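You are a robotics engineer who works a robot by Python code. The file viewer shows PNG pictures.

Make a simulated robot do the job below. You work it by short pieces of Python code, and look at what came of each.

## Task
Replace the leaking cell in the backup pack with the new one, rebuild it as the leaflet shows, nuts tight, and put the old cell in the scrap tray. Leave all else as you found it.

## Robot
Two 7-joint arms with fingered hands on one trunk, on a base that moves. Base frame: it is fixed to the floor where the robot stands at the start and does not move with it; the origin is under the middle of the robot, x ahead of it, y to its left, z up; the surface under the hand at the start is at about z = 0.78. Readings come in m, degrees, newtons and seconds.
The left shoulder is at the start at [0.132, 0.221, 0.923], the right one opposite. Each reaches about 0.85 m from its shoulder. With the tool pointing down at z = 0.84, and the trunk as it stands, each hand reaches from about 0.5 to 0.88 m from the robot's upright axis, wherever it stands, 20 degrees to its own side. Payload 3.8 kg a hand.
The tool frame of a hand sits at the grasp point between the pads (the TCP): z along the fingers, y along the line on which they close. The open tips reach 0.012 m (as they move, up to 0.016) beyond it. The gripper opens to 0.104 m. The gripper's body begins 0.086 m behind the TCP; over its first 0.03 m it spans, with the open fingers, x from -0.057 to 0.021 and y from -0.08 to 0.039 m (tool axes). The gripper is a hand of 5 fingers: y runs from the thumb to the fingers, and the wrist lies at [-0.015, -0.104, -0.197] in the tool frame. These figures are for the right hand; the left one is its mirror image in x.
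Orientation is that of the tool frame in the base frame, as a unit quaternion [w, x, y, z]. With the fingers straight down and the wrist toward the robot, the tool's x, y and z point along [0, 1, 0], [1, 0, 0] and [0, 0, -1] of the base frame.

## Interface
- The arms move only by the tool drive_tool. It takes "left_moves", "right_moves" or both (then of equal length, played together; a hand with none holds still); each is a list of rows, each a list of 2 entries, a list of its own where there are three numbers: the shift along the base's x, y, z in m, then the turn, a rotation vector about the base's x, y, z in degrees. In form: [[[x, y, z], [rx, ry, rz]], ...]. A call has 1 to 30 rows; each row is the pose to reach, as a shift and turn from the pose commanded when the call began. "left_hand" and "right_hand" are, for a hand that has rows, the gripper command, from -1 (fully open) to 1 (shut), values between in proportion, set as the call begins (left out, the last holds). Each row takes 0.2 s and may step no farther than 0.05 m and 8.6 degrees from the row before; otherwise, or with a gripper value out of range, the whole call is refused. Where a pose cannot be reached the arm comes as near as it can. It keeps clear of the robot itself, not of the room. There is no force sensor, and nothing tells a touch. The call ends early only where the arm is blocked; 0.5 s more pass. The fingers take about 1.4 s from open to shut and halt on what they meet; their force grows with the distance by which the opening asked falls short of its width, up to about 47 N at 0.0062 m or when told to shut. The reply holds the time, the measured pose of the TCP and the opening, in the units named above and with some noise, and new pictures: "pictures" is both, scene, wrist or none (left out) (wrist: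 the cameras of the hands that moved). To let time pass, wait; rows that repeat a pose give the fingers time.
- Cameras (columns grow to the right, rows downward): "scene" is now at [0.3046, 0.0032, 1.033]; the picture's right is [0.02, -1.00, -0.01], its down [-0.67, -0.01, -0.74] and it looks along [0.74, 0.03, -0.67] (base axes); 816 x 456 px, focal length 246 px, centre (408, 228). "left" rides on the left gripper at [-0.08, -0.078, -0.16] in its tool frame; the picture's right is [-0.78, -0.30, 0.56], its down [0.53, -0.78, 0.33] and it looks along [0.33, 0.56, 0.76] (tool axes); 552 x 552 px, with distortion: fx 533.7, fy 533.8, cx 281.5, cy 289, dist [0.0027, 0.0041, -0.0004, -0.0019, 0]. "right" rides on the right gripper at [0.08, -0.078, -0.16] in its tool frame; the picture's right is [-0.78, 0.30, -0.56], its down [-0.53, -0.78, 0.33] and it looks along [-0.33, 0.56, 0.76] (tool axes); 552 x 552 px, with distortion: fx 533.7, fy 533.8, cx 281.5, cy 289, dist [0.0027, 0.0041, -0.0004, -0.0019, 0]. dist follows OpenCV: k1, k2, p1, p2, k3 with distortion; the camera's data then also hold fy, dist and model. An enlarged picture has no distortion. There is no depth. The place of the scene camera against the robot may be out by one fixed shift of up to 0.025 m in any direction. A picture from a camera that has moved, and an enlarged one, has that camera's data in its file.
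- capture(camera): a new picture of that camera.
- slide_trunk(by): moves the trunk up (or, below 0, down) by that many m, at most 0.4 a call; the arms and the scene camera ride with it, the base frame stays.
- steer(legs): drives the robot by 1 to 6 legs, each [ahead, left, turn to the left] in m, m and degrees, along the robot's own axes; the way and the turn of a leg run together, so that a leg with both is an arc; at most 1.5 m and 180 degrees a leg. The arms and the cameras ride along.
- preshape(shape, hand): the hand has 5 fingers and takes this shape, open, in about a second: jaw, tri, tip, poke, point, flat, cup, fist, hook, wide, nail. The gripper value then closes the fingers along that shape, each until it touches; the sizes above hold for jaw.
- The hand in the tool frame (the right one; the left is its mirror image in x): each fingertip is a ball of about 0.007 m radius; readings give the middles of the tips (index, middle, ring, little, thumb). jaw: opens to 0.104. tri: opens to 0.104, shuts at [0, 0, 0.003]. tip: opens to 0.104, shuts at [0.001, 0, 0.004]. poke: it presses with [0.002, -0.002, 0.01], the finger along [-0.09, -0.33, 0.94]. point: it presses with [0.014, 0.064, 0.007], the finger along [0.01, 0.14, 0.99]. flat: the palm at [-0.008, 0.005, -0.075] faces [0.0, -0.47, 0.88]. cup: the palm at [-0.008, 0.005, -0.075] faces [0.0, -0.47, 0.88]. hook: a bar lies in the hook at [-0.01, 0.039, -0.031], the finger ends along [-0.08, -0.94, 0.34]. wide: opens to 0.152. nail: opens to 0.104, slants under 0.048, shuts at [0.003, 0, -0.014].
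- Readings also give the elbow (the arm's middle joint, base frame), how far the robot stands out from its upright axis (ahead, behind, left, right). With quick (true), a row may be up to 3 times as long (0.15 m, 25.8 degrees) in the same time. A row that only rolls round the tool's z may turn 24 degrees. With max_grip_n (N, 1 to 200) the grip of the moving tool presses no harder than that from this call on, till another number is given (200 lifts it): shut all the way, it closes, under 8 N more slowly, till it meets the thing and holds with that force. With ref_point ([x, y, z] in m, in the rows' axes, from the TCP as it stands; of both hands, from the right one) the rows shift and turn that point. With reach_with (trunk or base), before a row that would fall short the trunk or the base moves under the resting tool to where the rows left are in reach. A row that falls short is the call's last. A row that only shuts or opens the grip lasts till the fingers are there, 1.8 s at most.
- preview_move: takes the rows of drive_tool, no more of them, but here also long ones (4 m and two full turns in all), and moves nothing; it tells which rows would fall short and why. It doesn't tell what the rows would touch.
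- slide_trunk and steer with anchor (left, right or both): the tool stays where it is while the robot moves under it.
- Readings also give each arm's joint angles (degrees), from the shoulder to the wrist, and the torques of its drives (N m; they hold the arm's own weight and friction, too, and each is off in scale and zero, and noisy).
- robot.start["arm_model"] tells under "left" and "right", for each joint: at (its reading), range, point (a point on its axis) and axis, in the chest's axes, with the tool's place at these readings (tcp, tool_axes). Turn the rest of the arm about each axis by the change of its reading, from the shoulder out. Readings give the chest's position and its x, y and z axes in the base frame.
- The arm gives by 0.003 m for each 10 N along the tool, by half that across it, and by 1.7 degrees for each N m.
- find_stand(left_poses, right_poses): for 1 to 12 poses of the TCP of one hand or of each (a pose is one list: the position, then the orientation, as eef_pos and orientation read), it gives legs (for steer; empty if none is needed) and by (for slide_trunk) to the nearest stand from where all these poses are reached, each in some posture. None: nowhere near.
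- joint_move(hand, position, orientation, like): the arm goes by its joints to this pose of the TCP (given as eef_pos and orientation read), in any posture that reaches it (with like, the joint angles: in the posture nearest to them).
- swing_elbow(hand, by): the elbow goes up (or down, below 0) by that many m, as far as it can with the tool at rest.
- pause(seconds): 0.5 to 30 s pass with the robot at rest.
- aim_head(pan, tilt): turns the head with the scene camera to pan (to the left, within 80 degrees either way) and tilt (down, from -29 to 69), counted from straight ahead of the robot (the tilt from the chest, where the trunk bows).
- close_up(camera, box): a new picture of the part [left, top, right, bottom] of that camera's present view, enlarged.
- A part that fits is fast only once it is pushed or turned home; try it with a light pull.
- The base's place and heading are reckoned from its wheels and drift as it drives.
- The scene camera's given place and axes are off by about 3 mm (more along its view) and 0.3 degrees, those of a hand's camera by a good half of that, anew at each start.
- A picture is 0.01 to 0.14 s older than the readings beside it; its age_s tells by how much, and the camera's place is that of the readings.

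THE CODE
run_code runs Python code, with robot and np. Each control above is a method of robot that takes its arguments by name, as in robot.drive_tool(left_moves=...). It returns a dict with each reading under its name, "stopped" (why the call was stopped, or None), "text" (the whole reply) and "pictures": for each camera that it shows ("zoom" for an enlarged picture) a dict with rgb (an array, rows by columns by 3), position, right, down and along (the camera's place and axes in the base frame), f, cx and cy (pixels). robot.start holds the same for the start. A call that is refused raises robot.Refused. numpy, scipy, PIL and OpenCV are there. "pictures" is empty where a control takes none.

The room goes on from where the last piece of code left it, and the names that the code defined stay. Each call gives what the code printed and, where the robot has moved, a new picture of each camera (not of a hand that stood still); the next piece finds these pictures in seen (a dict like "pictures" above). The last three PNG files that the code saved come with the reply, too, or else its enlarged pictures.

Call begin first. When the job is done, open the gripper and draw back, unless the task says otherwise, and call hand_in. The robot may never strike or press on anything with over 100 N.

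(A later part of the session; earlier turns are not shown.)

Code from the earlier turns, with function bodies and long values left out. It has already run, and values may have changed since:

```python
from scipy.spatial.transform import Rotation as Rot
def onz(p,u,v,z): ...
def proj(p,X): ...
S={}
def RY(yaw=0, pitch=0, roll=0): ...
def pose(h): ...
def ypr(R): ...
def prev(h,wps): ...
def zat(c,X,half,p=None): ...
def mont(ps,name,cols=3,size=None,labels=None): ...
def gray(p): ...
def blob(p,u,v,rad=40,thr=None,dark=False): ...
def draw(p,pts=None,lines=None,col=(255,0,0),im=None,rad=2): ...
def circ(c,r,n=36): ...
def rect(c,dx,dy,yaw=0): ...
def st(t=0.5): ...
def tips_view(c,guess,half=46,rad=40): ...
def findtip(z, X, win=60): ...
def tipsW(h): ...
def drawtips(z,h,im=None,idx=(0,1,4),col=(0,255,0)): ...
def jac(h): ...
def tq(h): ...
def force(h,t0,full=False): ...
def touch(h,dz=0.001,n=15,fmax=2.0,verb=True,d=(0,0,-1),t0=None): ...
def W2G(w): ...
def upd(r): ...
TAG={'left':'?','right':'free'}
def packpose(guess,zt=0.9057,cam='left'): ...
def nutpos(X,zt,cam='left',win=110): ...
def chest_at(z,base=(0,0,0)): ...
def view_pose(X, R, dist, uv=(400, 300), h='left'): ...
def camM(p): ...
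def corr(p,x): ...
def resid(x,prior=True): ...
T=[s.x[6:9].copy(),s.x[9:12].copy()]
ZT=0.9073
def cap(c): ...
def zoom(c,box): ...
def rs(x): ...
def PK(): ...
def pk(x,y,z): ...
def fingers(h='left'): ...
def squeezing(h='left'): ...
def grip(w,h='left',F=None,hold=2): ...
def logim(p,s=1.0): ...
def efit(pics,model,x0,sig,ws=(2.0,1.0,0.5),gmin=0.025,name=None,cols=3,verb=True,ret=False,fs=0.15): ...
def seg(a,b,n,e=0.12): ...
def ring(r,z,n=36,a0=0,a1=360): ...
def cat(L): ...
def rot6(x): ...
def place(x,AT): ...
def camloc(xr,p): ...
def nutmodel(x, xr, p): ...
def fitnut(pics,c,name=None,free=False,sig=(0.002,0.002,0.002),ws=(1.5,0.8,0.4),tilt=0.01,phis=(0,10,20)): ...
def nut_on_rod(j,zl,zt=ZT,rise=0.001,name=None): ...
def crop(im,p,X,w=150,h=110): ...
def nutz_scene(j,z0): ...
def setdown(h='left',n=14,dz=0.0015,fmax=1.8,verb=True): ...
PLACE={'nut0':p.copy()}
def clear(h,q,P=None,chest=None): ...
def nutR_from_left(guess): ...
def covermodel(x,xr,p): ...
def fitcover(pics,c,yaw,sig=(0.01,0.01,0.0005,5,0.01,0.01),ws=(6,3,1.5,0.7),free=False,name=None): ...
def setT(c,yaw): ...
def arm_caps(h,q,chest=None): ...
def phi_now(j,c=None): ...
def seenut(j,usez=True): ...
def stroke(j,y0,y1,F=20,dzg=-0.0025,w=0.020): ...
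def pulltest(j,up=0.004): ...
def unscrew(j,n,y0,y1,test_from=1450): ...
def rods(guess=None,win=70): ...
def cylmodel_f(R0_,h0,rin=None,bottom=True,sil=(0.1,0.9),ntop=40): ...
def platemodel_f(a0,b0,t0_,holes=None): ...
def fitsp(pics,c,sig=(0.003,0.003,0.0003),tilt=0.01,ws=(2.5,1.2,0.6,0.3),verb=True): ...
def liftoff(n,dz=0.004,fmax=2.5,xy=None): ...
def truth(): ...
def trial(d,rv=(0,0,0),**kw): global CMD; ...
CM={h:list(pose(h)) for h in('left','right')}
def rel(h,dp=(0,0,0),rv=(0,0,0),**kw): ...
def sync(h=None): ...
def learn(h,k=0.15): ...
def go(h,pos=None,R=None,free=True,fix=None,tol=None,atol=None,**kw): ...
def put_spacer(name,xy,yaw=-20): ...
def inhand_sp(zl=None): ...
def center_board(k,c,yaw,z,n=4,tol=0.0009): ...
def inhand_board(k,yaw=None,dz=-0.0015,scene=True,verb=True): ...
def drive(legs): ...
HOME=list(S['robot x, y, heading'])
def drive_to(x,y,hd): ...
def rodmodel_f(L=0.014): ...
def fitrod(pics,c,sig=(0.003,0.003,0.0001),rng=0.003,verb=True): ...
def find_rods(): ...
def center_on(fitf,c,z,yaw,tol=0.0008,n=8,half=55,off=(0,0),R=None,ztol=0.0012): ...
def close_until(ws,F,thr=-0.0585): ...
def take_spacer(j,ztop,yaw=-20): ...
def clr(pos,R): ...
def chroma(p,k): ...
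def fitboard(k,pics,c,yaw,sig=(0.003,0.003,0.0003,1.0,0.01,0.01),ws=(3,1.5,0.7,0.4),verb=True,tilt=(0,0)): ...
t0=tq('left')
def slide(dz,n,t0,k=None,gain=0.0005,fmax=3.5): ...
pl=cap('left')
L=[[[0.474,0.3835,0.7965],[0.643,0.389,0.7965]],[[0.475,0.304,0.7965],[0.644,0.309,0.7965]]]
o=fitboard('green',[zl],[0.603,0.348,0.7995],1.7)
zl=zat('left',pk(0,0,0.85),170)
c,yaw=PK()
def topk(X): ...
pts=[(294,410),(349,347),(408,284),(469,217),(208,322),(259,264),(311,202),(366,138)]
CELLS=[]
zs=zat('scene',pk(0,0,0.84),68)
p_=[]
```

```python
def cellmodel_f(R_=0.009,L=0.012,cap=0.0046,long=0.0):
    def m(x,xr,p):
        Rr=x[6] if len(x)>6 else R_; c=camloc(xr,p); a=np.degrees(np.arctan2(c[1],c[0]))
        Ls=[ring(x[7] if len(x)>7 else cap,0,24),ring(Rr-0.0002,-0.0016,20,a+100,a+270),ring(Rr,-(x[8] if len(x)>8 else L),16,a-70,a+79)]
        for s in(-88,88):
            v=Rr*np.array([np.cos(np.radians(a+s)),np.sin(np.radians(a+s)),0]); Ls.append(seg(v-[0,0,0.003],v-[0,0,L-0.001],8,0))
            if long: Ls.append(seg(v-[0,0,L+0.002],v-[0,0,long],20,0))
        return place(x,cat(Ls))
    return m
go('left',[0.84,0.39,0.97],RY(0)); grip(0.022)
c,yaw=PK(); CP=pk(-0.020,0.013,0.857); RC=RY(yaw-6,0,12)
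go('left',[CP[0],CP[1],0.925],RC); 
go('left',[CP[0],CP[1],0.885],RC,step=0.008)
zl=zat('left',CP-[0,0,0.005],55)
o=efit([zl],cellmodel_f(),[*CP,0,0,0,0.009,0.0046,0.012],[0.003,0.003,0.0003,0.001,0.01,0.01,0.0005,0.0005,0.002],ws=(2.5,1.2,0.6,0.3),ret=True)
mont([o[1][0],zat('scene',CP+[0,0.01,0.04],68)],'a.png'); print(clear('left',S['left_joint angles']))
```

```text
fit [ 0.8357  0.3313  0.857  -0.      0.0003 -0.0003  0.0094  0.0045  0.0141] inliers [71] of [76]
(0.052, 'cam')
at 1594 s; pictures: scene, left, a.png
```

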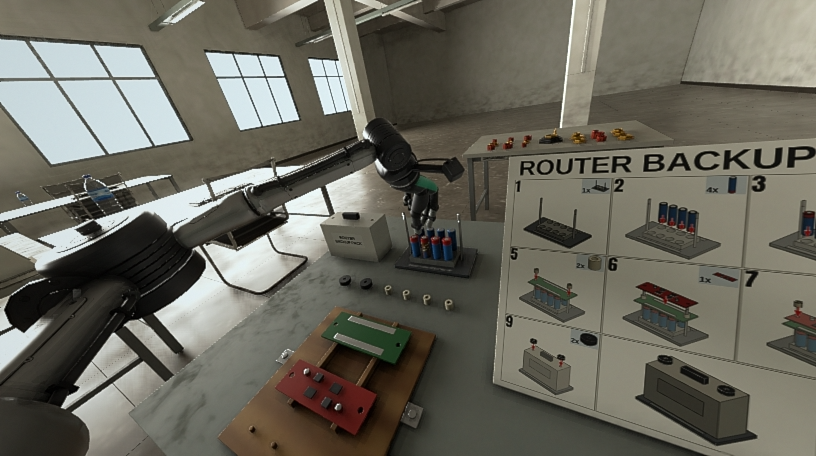

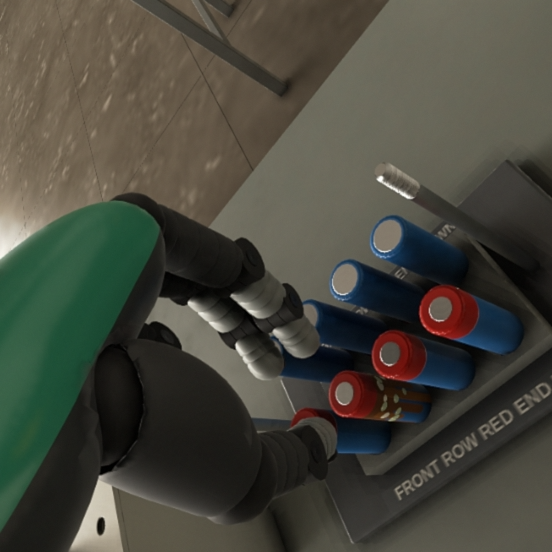

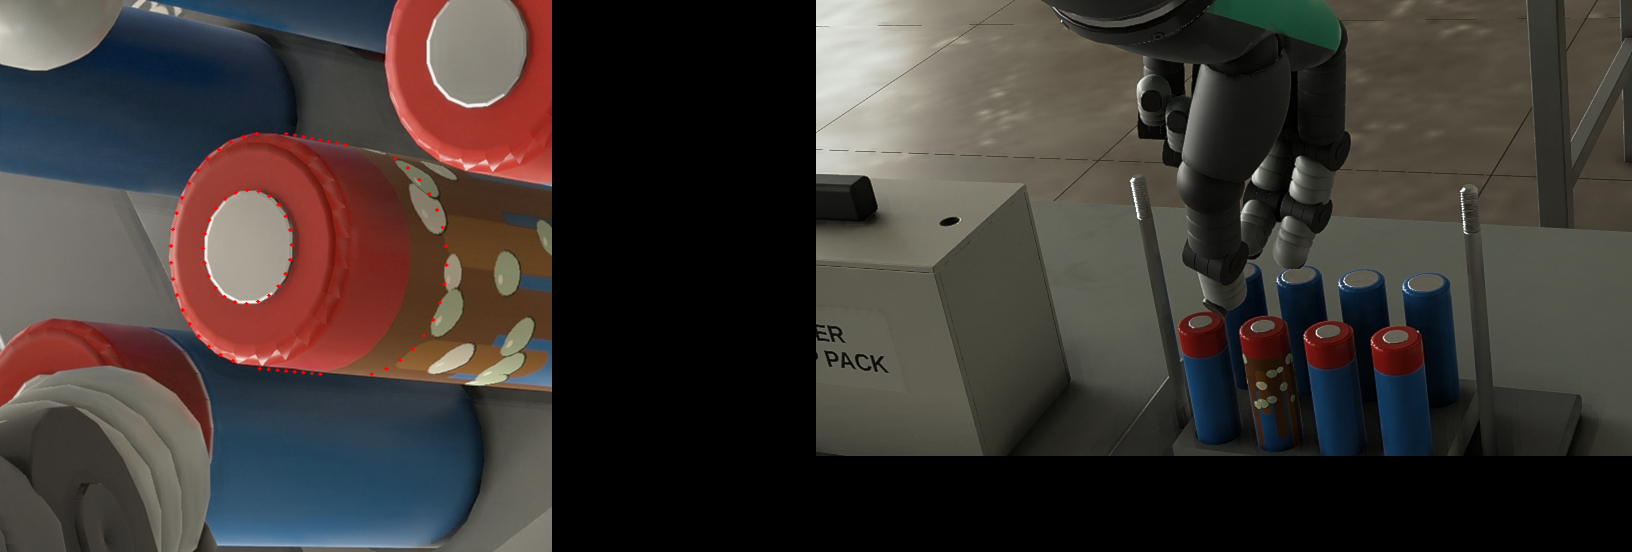

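```python
import inspect
st()
print(CP, RC, HOME)
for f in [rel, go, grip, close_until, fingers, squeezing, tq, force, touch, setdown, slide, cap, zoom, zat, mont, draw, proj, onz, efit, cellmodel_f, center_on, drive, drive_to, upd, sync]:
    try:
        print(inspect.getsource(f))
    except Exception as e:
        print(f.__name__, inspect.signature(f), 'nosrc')
```

```text
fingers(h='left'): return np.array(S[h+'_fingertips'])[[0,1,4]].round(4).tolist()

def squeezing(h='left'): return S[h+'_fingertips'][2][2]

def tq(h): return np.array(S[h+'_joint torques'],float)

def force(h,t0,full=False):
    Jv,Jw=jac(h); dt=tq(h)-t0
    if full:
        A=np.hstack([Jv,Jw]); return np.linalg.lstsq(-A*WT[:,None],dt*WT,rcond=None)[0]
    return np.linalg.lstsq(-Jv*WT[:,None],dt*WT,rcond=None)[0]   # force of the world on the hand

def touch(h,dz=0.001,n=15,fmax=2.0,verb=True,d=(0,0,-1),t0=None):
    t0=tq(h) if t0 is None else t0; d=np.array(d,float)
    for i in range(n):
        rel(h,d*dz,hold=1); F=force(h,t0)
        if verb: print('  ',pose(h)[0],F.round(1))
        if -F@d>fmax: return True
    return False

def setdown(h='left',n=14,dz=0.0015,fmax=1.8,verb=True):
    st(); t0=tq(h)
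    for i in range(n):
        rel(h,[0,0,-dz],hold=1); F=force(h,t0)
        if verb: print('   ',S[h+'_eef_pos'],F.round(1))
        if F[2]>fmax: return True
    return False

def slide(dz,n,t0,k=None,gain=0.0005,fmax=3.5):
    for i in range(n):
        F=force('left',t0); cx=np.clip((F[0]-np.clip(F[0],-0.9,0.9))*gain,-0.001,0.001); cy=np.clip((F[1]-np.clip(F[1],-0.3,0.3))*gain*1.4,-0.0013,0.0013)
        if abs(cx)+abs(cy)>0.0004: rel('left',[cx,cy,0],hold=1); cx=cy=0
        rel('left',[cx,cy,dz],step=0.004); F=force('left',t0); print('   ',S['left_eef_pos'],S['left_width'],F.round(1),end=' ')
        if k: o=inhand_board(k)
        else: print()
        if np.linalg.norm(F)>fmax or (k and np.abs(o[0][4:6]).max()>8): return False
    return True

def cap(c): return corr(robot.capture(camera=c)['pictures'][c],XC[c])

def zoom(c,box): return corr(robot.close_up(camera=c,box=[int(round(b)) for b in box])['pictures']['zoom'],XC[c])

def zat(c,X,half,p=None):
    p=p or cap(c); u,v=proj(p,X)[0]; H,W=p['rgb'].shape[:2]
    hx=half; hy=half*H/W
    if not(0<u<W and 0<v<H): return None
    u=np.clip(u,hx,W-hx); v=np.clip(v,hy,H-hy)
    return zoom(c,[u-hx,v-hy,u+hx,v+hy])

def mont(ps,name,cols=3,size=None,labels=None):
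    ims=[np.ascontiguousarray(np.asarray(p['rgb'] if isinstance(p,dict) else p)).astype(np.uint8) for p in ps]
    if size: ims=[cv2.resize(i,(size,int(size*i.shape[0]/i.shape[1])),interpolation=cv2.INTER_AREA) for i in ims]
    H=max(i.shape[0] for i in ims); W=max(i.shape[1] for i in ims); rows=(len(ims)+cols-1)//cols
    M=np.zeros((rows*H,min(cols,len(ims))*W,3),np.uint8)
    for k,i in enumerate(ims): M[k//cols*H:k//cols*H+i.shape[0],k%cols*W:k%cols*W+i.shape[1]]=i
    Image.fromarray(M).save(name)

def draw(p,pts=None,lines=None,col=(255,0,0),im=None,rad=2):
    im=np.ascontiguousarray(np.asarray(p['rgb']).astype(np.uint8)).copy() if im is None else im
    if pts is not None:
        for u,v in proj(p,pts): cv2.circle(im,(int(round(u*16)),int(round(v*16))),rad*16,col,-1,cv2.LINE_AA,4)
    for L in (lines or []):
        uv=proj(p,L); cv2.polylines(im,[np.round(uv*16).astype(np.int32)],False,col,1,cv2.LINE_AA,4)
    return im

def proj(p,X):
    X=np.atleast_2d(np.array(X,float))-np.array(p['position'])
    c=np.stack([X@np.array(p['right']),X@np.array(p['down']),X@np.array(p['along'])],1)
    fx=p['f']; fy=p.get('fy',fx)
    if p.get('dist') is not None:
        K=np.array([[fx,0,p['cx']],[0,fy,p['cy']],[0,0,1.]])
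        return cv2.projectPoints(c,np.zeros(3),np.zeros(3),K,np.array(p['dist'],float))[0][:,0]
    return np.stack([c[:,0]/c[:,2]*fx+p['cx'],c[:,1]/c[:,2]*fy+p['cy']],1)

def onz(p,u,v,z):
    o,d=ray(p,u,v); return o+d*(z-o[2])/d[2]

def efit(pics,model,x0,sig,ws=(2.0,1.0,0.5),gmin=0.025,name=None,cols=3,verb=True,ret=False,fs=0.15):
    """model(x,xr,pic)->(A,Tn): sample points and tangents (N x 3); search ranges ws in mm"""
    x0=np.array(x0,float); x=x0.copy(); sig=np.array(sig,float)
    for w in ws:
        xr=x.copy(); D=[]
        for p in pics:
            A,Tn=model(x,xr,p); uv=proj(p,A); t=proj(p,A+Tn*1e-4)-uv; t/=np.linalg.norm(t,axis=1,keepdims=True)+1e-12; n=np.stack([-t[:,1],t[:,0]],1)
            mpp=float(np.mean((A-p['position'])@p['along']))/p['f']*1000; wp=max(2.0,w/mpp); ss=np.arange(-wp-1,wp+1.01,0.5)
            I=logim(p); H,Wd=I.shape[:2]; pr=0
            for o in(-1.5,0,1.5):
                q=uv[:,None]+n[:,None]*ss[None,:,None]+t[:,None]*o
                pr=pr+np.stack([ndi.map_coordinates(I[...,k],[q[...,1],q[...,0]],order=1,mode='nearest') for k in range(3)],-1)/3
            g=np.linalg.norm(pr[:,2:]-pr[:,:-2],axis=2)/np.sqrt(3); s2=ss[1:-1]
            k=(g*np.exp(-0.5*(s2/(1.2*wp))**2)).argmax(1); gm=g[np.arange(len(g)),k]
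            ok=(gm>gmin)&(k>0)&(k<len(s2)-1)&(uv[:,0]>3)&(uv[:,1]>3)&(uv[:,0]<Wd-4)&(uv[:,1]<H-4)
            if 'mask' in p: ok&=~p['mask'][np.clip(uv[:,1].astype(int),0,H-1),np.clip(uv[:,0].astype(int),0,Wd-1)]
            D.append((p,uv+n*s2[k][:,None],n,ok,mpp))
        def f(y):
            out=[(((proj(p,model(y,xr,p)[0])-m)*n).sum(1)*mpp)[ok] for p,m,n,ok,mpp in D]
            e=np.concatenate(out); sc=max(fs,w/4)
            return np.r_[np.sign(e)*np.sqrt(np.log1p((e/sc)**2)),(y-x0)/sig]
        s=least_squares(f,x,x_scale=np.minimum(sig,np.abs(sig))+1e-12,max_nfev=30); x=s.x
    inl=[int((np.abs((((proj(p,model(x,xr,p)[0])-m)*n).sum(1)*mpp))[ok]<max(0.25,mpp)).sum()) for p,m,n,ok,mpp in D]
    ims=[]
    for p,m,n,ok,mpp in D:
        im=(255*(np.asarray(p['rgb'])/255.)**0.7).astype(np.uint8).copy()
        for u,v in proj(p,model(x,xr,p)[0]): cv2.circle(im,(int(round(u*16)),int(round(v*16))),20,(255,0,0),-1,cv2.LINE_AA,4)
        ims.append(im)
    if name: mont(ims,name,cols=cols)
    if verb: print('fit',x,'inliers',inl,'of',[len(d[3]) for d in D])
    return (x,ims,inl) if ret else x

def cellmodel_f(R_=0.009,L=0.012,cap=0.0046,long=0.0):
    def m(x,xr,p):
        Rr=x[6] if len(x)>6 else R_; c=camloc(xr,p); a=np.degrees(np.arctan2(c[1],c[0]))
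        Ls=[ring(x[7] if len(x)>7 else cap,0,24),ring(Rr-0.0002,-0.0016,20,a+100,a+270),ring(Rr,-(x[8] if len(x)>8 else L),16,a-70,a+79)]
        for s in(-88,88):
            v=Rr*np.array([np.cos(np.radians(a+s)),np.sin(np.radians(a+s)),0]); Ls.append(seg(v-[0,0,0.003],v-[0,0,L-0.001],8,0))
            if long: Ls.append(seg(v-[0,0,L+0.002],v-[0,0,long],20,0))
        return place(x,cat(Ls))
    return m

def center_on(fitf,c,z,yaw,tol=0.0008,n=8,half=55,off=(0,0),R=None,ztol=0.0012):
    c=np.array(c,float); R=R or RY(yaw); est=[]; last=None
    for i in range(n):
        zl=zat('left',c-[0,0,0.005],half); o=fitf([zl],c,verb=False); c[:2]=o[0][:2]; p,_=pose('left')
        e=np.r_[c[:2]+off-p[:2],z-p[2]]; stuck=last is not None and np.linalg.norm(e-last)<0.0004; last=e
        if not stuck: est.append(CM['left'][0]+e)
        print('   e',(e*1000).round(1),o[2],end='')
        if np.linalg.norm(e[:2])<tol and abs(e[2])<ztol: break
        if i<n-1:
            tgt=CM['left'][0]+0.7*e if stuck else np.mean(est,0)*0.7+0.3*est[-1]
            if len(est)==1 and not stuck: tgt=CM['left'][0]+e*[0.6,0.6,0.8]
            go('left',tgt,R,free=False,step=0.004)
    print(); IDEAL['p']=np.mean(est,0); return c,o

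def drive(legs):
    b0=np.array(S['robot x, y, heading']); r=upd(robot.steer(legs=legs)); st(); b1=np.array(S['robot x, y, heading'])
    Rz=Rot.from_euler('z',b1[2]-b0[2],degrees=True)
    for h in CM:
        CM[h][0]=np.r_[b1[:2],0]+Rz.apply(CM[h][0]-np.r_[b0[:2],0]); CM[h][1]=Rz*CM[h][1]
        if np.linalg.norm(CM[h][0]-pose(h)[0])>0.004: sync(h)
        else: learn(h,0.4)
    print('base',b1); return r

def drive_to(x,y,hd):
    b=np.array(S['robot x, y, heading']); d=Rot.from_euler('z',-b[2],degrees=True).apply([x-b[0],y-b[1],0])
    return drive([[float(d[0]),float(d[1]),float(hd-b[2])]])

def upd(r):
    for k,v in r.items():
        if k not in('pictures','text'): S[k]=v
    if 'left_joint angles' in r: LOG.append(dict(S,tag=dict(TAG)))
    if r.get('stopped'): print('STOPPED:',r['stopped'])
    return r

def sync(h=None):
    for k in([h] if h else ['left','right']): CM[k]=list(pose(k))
at 1594 s; pictures: scene
```

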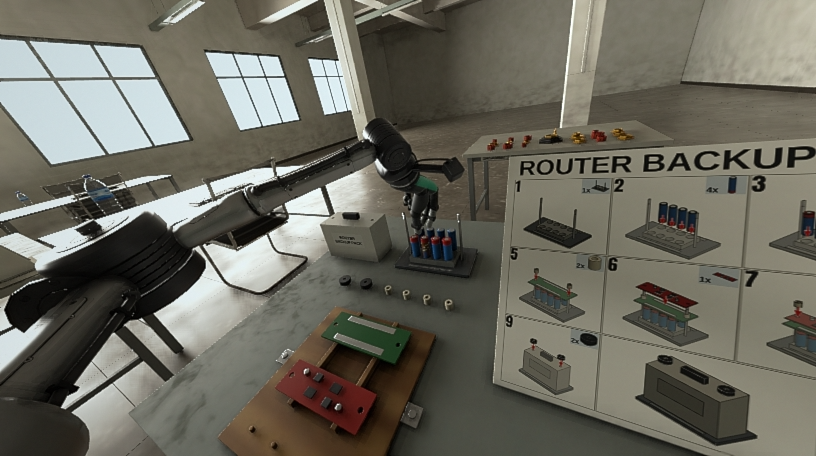

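```python
print(CP, ypr(RC) if callable(ypr) else RC, HOME)
print(S['left_eef_pos'],S['left_width'],S['left_fingertips'])
a=zat('scene',CP,30); b=zat('left',CP,120); c=cap('left')
mont([a,b,c],'m.png',cols=3,size=660)
```

```text
[0.8345 0.333  0.857 ] [-2.5489 -0.     12.    ] [0.1565, 0.0498, -0.7]
[0.8337, 0.3317, 0.8851] 0.0208 [[-0.009, 0.0182, 0.0041], [0.009, 0.018, 0.0039], [0.0242, -0.0066, -0.0549], [0.0358, -0.0088, -0.0616], [0.0001, -0.019, 0.0027]]
at 1594 s; pictures: m.png
```

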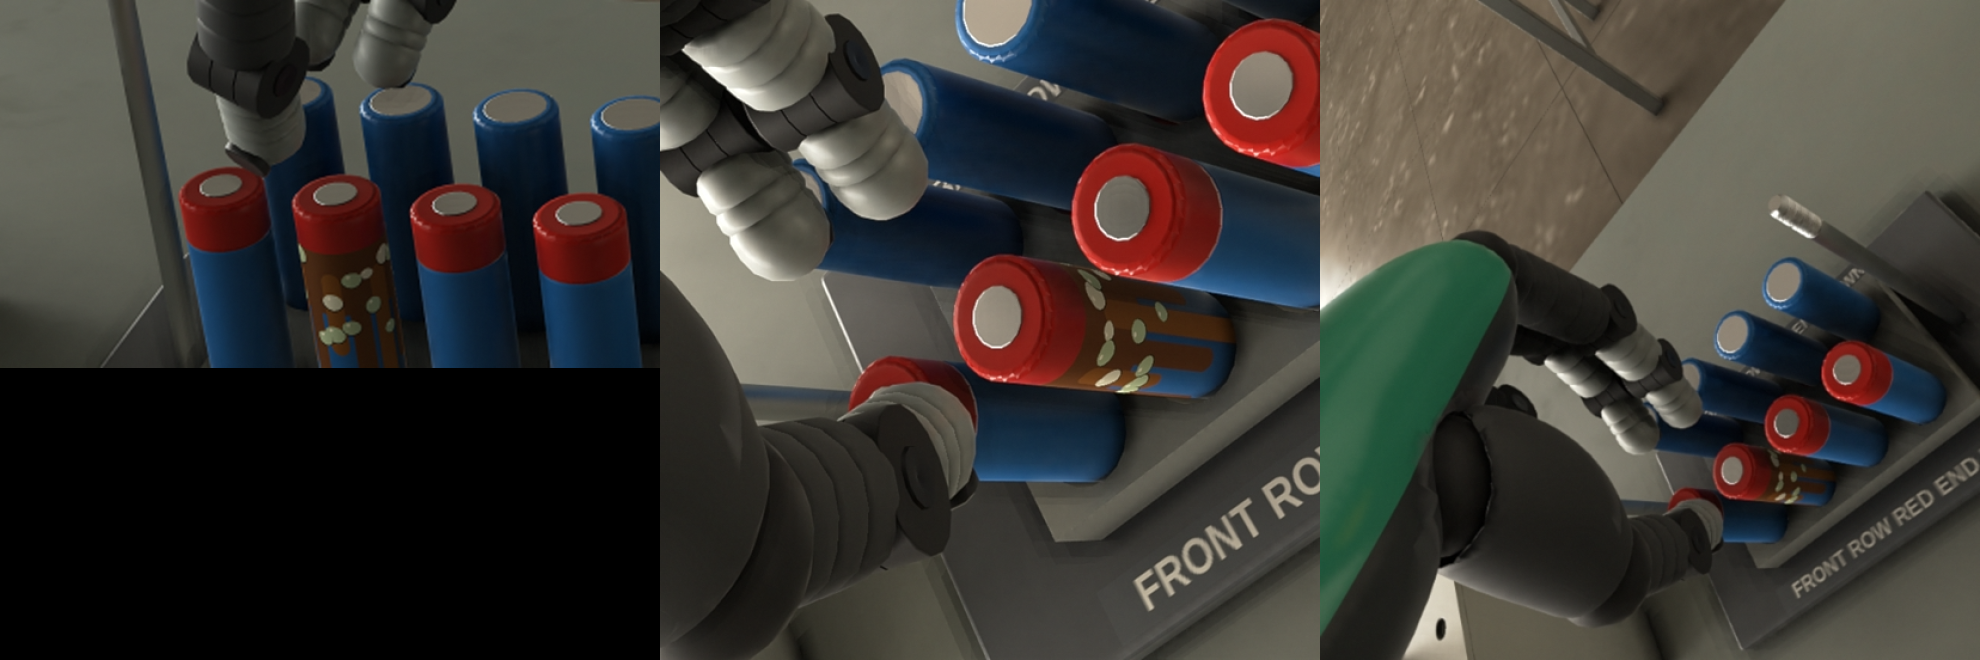

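```python
st(); t0=tq('left')
for i in range(4):
    rel('left',[0,0,-0.004],step=0.004,hold=1); F=force('left',t0); print(S['left_eef_pos'],F.round(1))
    if np.linalg.norm(F)>2.5: break
st()
p,R=pose('left'); tips=p+R.apply(np.array(S['left_fingertips'])); print(tips.round(4)); print(T,ZT)
a=zat('scene',np.r_[T[0][:2],ZT]+[0,-0.02,0.0],45); b=zat('left',CP,120)
mont([a,b],'m.png',cols=2)
```

```text
[0.8346, 0.3321, 0.8812] [ 0.1  0.1 -0.3]
[0.8342, 0.3321, 0.8764] [ 0.2  0.2 -0.4]
[0.8336, 0.3339, 0.8735] [ 0.2  0.1 -0.2]
[0.8344, 0.3332, 0.8692] [ 0.1  0.2 -0.3]
[[0.8521 0.3244 0.8634]
 [0.8527 0.3419 0.8673]
 [0.8282 0.3459 0.928 ]
 [0.8265 0.3559 0.9369]
 [0.8153 0.3346 0.8667]]
[array([0.8513, 0.3863, 0.9073]), array([0.8592, 0.2562, 0.9073])] 0.9073
at 1597 s; pictures: scene, left, m.png
```

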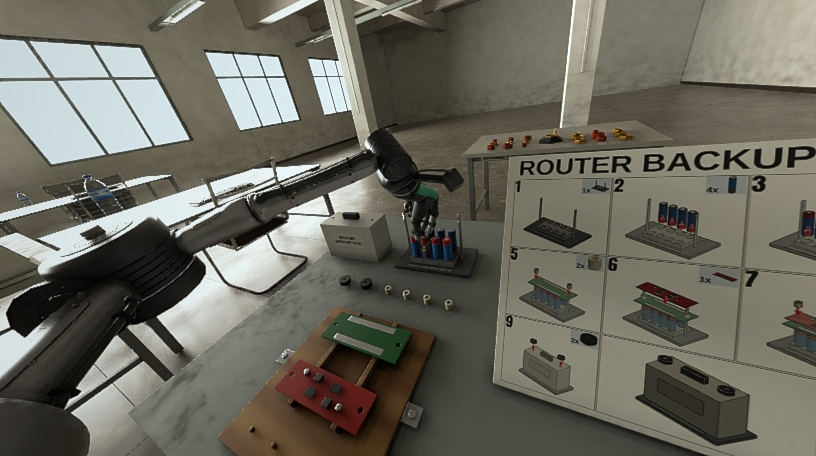

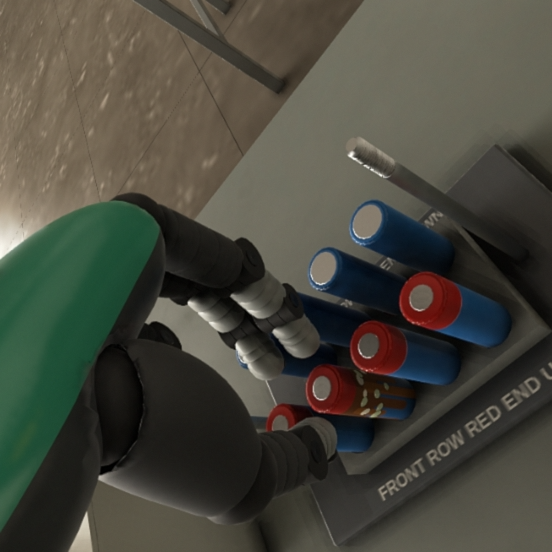

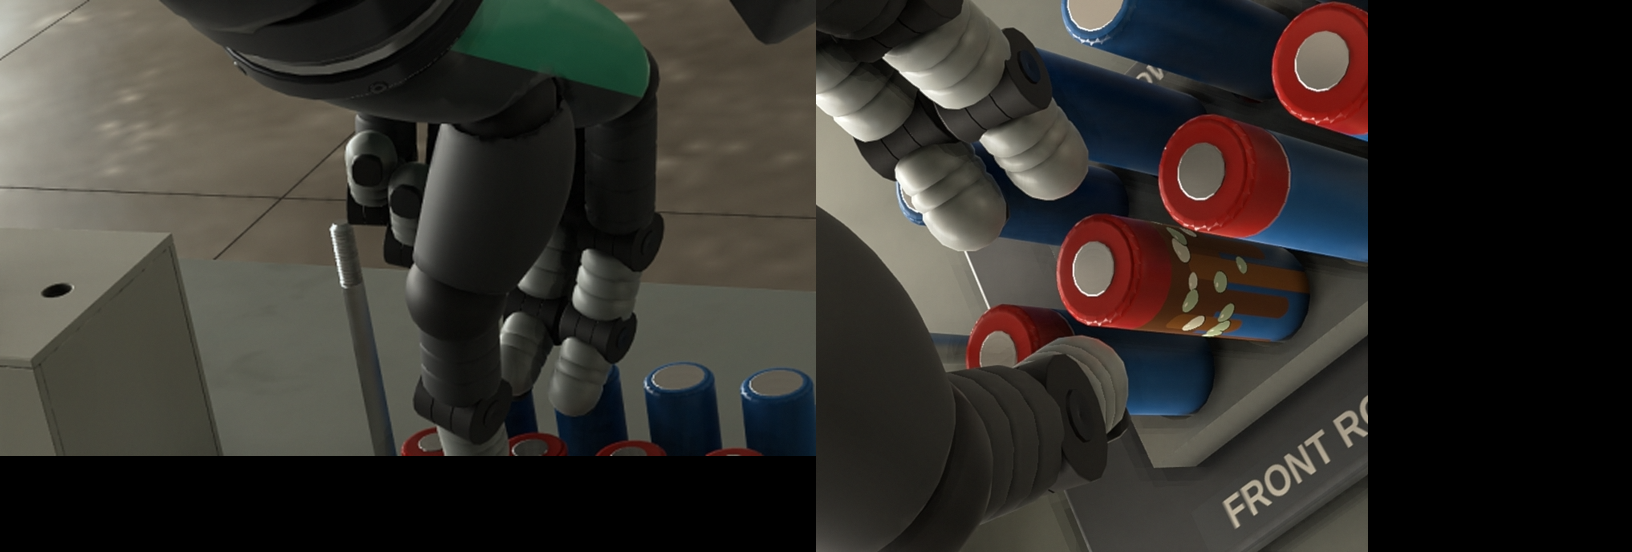

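```python
def fitcell(pics,c,name=None,verb=True,L=0.010,long=0.0,sig=(0.003,0.003,0.0004,0.3,0.3,1e-3),ws=(2.0,1.0,0.5),x0=None):
    x0=np.r_[c,0,0,0] if x0 is None else x0
    return efit(pics,cellmodel_f(L=L,long=long,cap=0.0045),x0,sig,name=name,verb=verb,ret=True,ws=ws)
zl=zat('left',CP-[0,0,0.008],70)
o=fitcell([zl],CP,name='m.png')
```

```text
fit [ 0.8357  0.3324  0.857   0.0027 -0.0033 -0.    ] inliers [48] of [76]
at 1597 s; pictures: m.png
```

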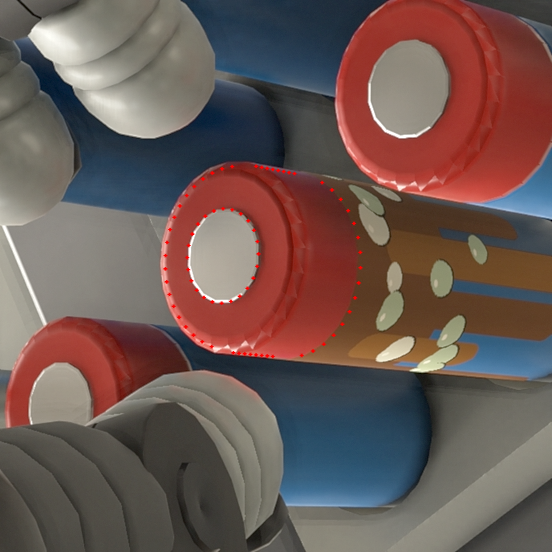

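```python
st(); t0=tq('left')
rel('left',[0.0003,-0.0005,0],hold=1)
for i in range(6):
    rel('left',[0,0,-0.0032],step=0.004,hold=1); F=force('left',t0); print(S['left_eef_pos'],S['left_width'],F.round(1),fingers())
    if np.linalg.norm(F)>2.0: break
st(); print(pose('left')[0])
a=zat('scene',CP,30); b=zat('left',CP,100)
mont([a,b],'m.png',cols=2)
```

```text
[0.8344, 0.3335, 0.8671] 0.0208 [-0.5  0.1  0.6] [[-0.009, 0.0182, 0.0041], [0.009, 0.018, 0.0039], [0.0001, -0.019, 0.0027]]
[0.8354, 0.3337, 0.8631] 0.0208 [ 0.   0.1 -0.2] [[-0.009, 0.0182, 0.0041], [0.009, 0.018, 0.0039], [0.0001, -0.019, 0.0027]]
[0.8344, 0.3327, 0.8598] 0.0208 [ 0.   0.1 -0.2] [[-0.009, 0.0182, 0.0041], [0.009, 0.018, 0.0039], [0.0001, -0.019, 0.0027]]
[0.8347, 0.3322, 0.8574] 0.0208 [-0.4  0.   0.5] [[-0.009, 0.0182, 0.0041], [0.009, 0.018, 0.0039], [0.0001, -0.019, 0.0027]]
[0.8338, 0.3324, 0.8556] 0.0208 [-0.3 -0.   2.4] [[-0.009, 0.0182, 0.0041], [0.009, 0.018, 0.0039], [0.0001, -0.019, 0.0027]]
[0.8338 0.3323 0.8554]
at 1601 s; pictures: scene, left, m.png
```

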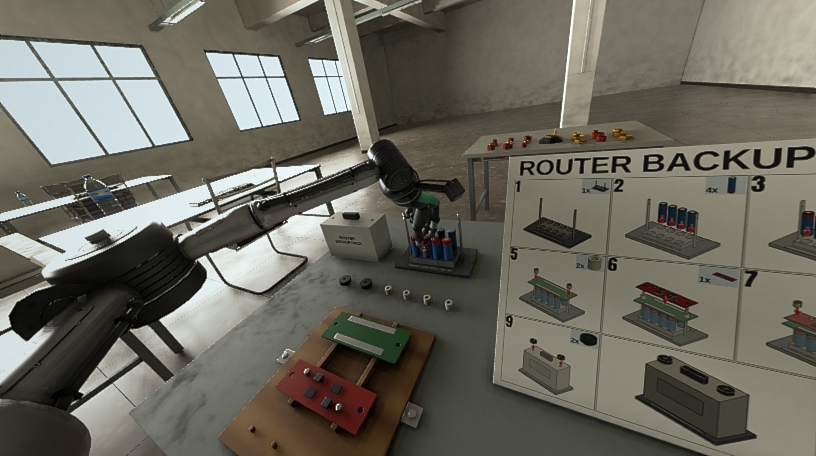

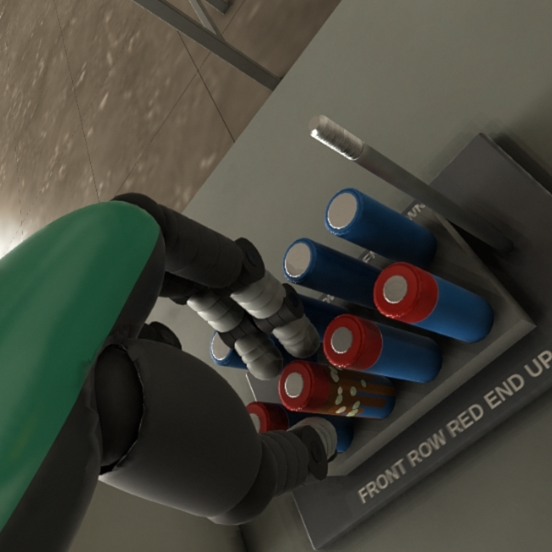

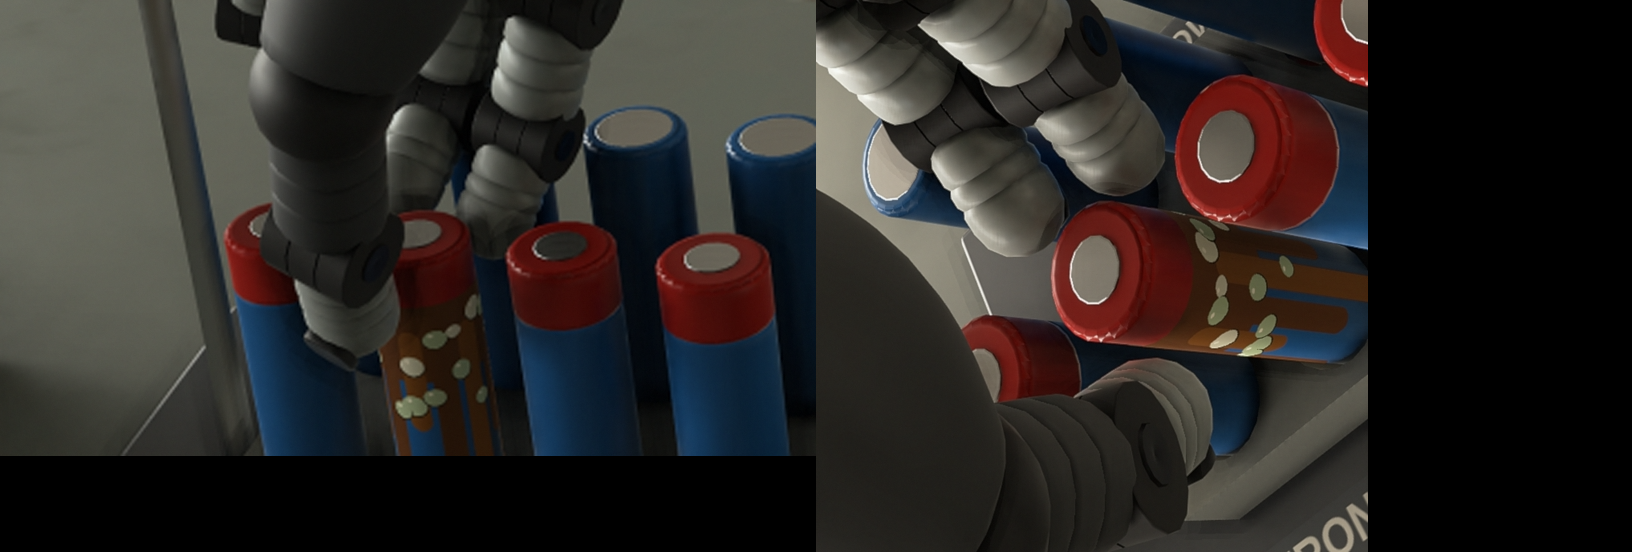

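```python
st(); print(force('left',t0).round(2), force('left',t0,full=True).round(3)); 
p,R=pose('left'); tips=p+R.apply(np.array(S['left_fingertips'])); print(tips.round(4), CM['left'][0])
a=zat('scene',np.r_[T[0][:2],ZT]+[0,-0.012,0.0],25); b=zat('scene',CP+[0.03,0,0.0],18); c=zat('left',CP+[0.03,0,0.0],70)
mont([a,b,c],'m.png',cols=2)
```

```text
[0.41 0.14 2.67] [ 3.062 -1.245  3.086  0.271  0.574  0.183]
[[0.8516 0.3235 0.8497]
 [0.8521 0.3411 0.8536]
 [0.8274 0.345  0.9142]
 [0.8256 0.3551 0.9231]
 [0.8148 0.3338 0.8528]] [0.8347 0.3323 0.853 ]
at 1602 s; pictures: scene, m.png
```

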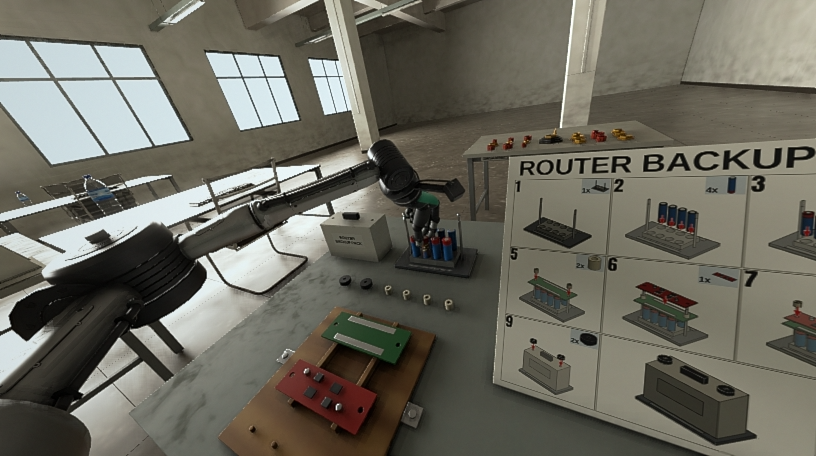

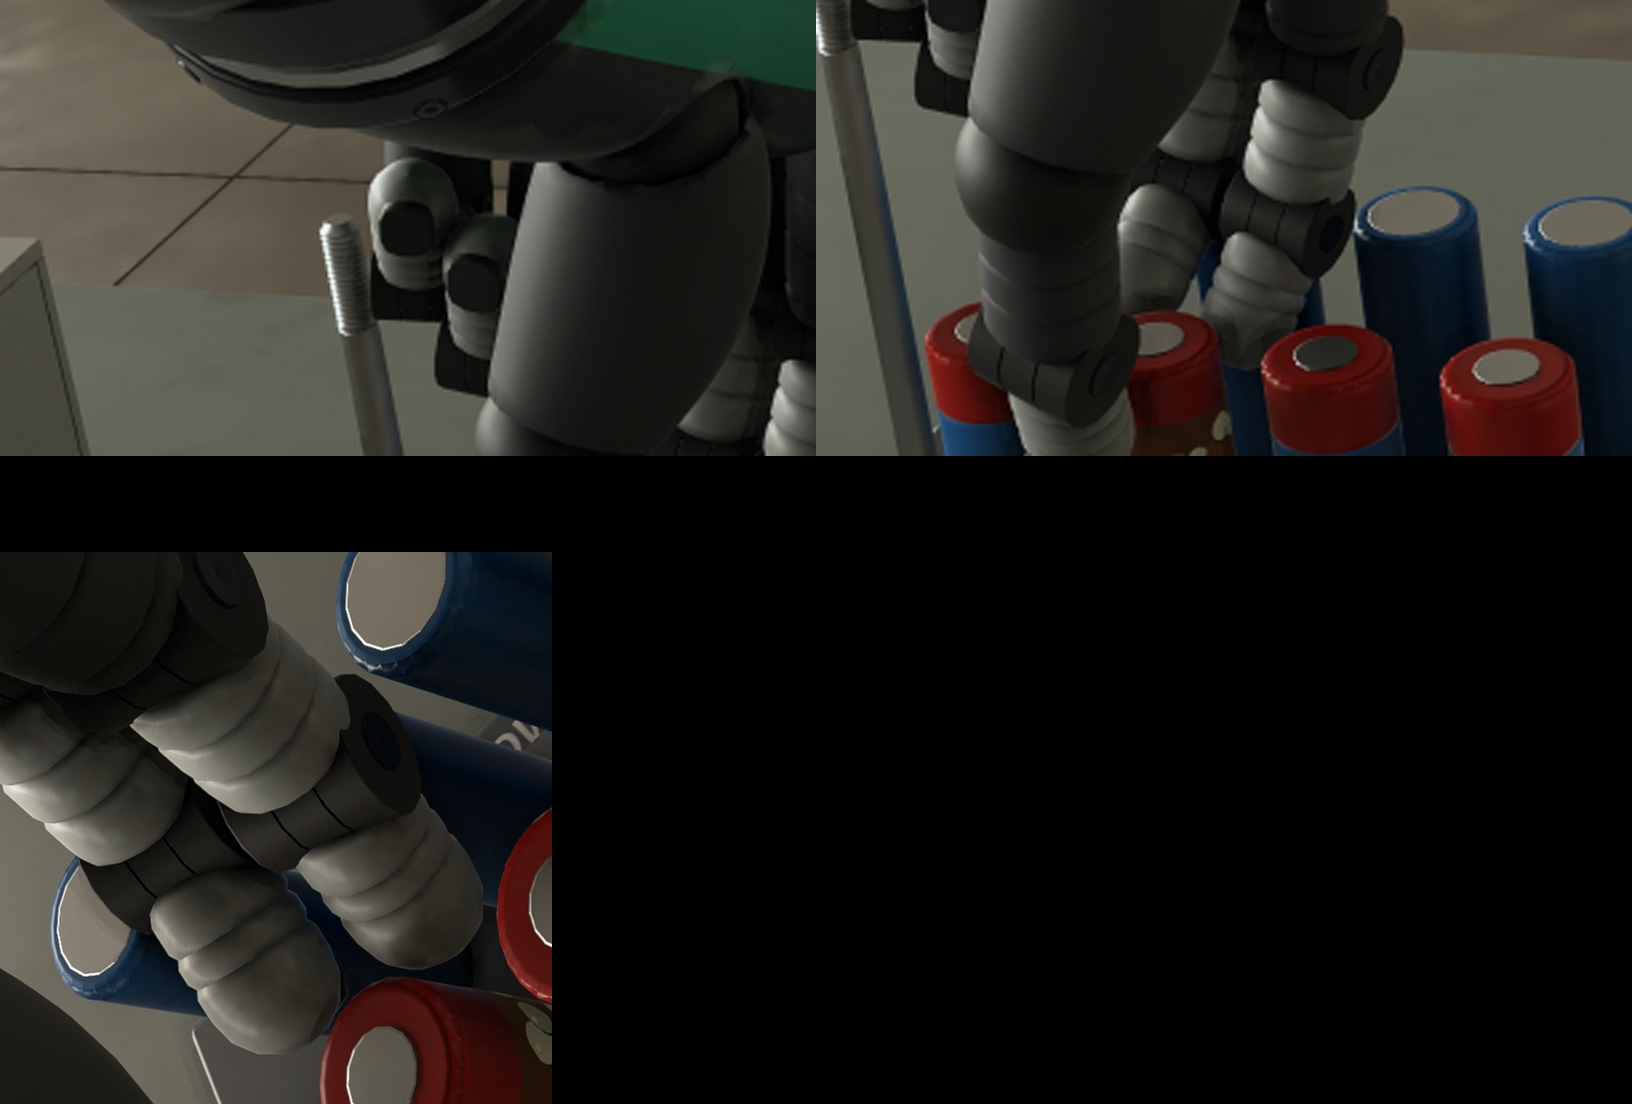

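```python
rel('left',[0,0,0.005],hold=1); st(); print(force('left',t0).round(2),pose('left')[0])
R1=RY(-2.5,8,12); R2=RY(-2.5,-8,12)
print(R1.apply([0,0,1]),R2.apply([0,0,1]))
print(prev('left',[(CM['left'][0],R1),(CM['left'][0],R2)]))
print(S['left_joint angles'])
```

```text
[-0.13 -0.06  0.16] [0.8347 0.3334 0.8584]
[ 0.1451  0.2018 -0.9686] [-0.1269  0.2137 -0.9686]
every row is in reach
left fingertips at the last pose, as now bent (base frame): [[0.851, 0.322, 0.85], [0.852, 0.34, 0.854], [0.836, 0.344, 0.918], [0.837, 0.353, 0.927], [0.815, 0.333, 0.858]]
[116.6, 55.7, -88.9, 93.1, 63.6, -72.6, 35.1]
at 1603 s; pictures: scene, left
```

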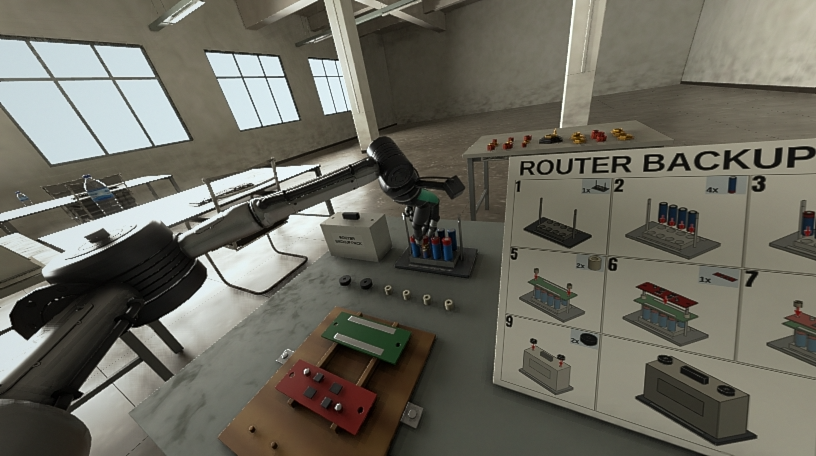

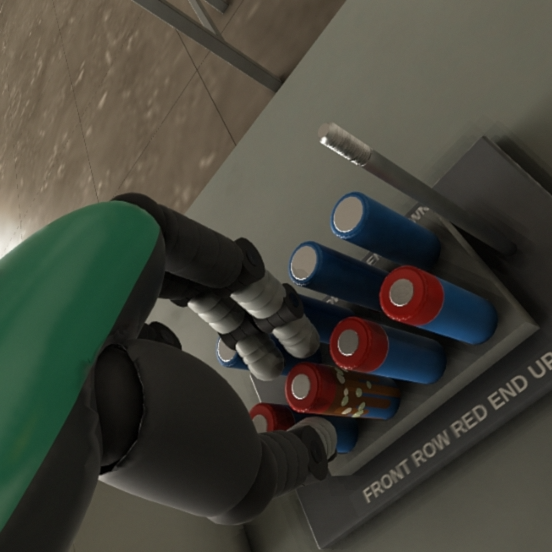

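```python
RC=RY(-2.5,4,9)
go('left',[0.8341,0.3325,0.859],RC,free=True); grip(0.017,F=8); st(); print(S['left_width'],fingers())
t0=tq('left')
for i in range(4):
    rel('left',[0,0,-0.002],step=0.004,hold=1); F=force('left',t0); print(S['left_eef_pos'],S['left_width'],F.round(1))
    if np.linalg.norm(F)>1.6: break
st(); p,R=pose('left'); tips=p+R.apply(np.array(S['left_fingertips'])); print(p,tips.round(4))
a=zat('scene',np.r_[T[0][:2],ZT]+[0,-0.025,-0.025],45); b=zat('left',CP,100)
mont([a,b],'m.png',cols=2)
```

```text
0.0159 [[-0.009, 0.0151, 0.0049], [0.0094, 0.0148, 0.0042], [0.0004, -0.0174, 0.0028]]
[0.8335, 0.332, 0.8577] 0.0159 [-0.6  0.2  0.2]
[0.8339, 0.3327, 0.8554] 0.0159 [-0.4  0.2  0.1]
[0.8356, 0.3335, 0.8543] 0.0159 [-0.7 -0.1  0.5]
[0.8329, 0.3329, 0.8512] 0.0159 [-1.2  0.   0.9]
[0.8331 0.3328 0.851 ] [[0.8483 0.324  0.8459]
 [0.8485 0.3421 0.8494]
 [0.8229 0.3485 0.9084]
 [0.8205 0.359  0.9166]
 [0.816  0.3343 0.847 ]]
at 1609 s; pictures: scene, left, m.png
```

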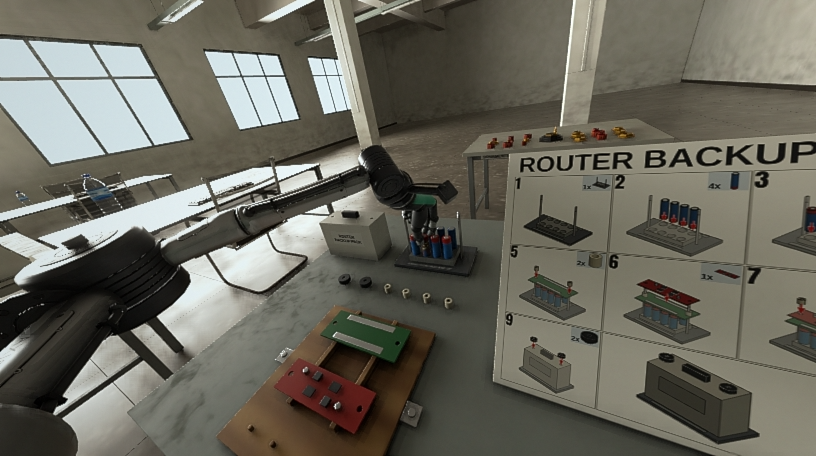

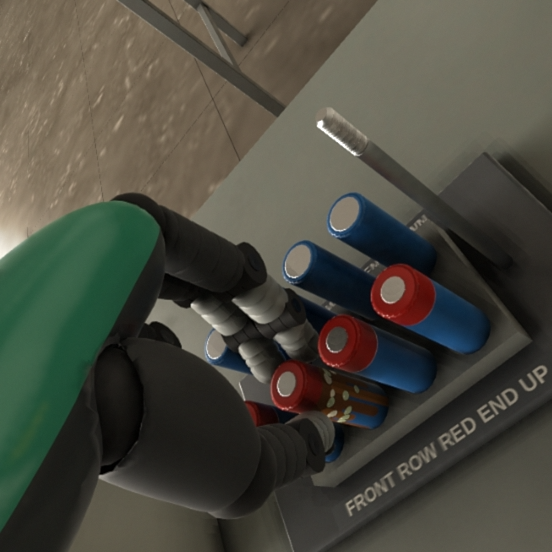

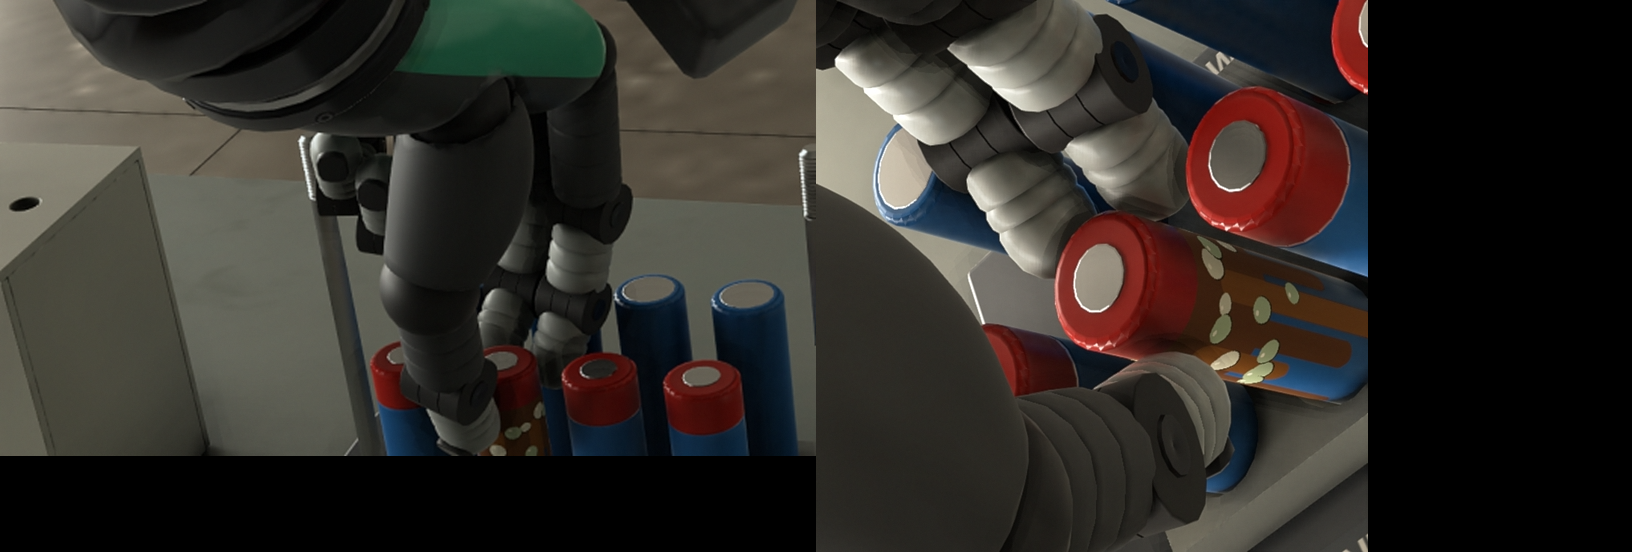

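```python
o0=fitcell([zat('left',CP-[0,0,0.008],70)],CP)
print(close_until([0.012,0.008],8)); print(force('left',t0).round(1), S['left_width'])
zl=zat('left',CP-[0,0,0.02],110)
o=efit([zl],cellmodel_f(L=0.010,long=0.045,cap=0.0045),np.r_[CP,0,0,0],(0.003,0.003,0.0005,3,3,1e-3),name='m.png',ret=True)
```

```text
fit [ 0.8338  0.3321  0.8569  0.0082  0.0715 -0.    ] inliers [46] of [76]
   close 0.012 0.0145 [[-0.0094, 0.0138, 0.0032], [0.0083, 0.0123, 0.003], [-0.0007, -0.0133, 0.0013]] -0.0651
True
[-0.   0.  -0.5] 0.0145
fit [ 0.8349  0.3321  0.8572 -0.1365  2.8391  0.    ] inliers [83] of [116]
at 1611 s; pictures: scene, m.png
```

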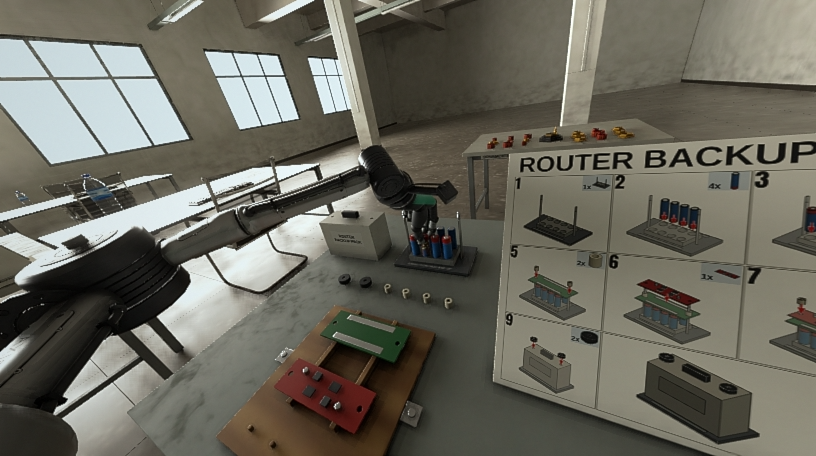

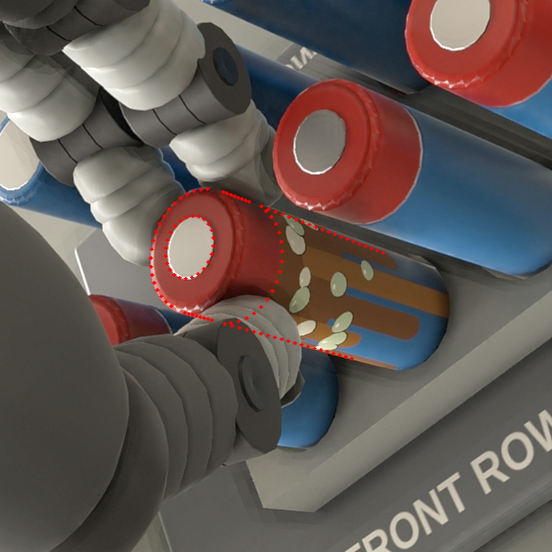

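```python
def fitcell(pics,c,name=None,verb=True,L=0.010,long=0.0,sig=(0.003,0.003,0.0004,1e-3,0.3,0.3),ws=(2.0,1.0,0.5),x0=None):
    x0=np.r_[c,0,0,0] if x0 is None else x0
    return efit(pics,cellmodel_f(L=L,long=long,cap=0.0045),x0,sig,name=name,verb=verb,ret=True,ws=ws)
st(); t1=tq('left')
for i in range(6):
    rel('left',[0,0,0.003],step=0.004,hold=1); F=force('left',t1); print(S['left_eef_pos'],S['left_width'],F.round(1),squeezing())
    if np.linalg.norm(F)>4: break
st(); p,R=pose('left')
a=zat('scene',CP-[0,0,0.01],40); b=zat('left',p-[0,0,0.025],130)
mont([a,b],'m.png',cols=2)
```

```text
[0.8334, 0.3329, 0.8544] 0.0145 [-0.  -0.1  0.1] -0.0666
[0.8344, 0.3325, 0.8583] 0.0145 [ 1.1  0.  -0.9] -0.0666
[0.8337, 0.3331, 0.861] 0.0145 [ 0.3 -0.1 -0.2] -0.0666
[0.8342, 0.3319, 0.8627] 0.0145 [ 0.3 -0.  -0.3] -0.0666
[0.8347, 0.3315, 0.8669] 0.0143 [ 0.1 -0.   0.2] -0.0666
[0.8349, 0.3325, 0.8696] 0.0131 [-0.5  0.   0.2] -0.0666
at 1615 s; pictures: scene, left, m.png
```

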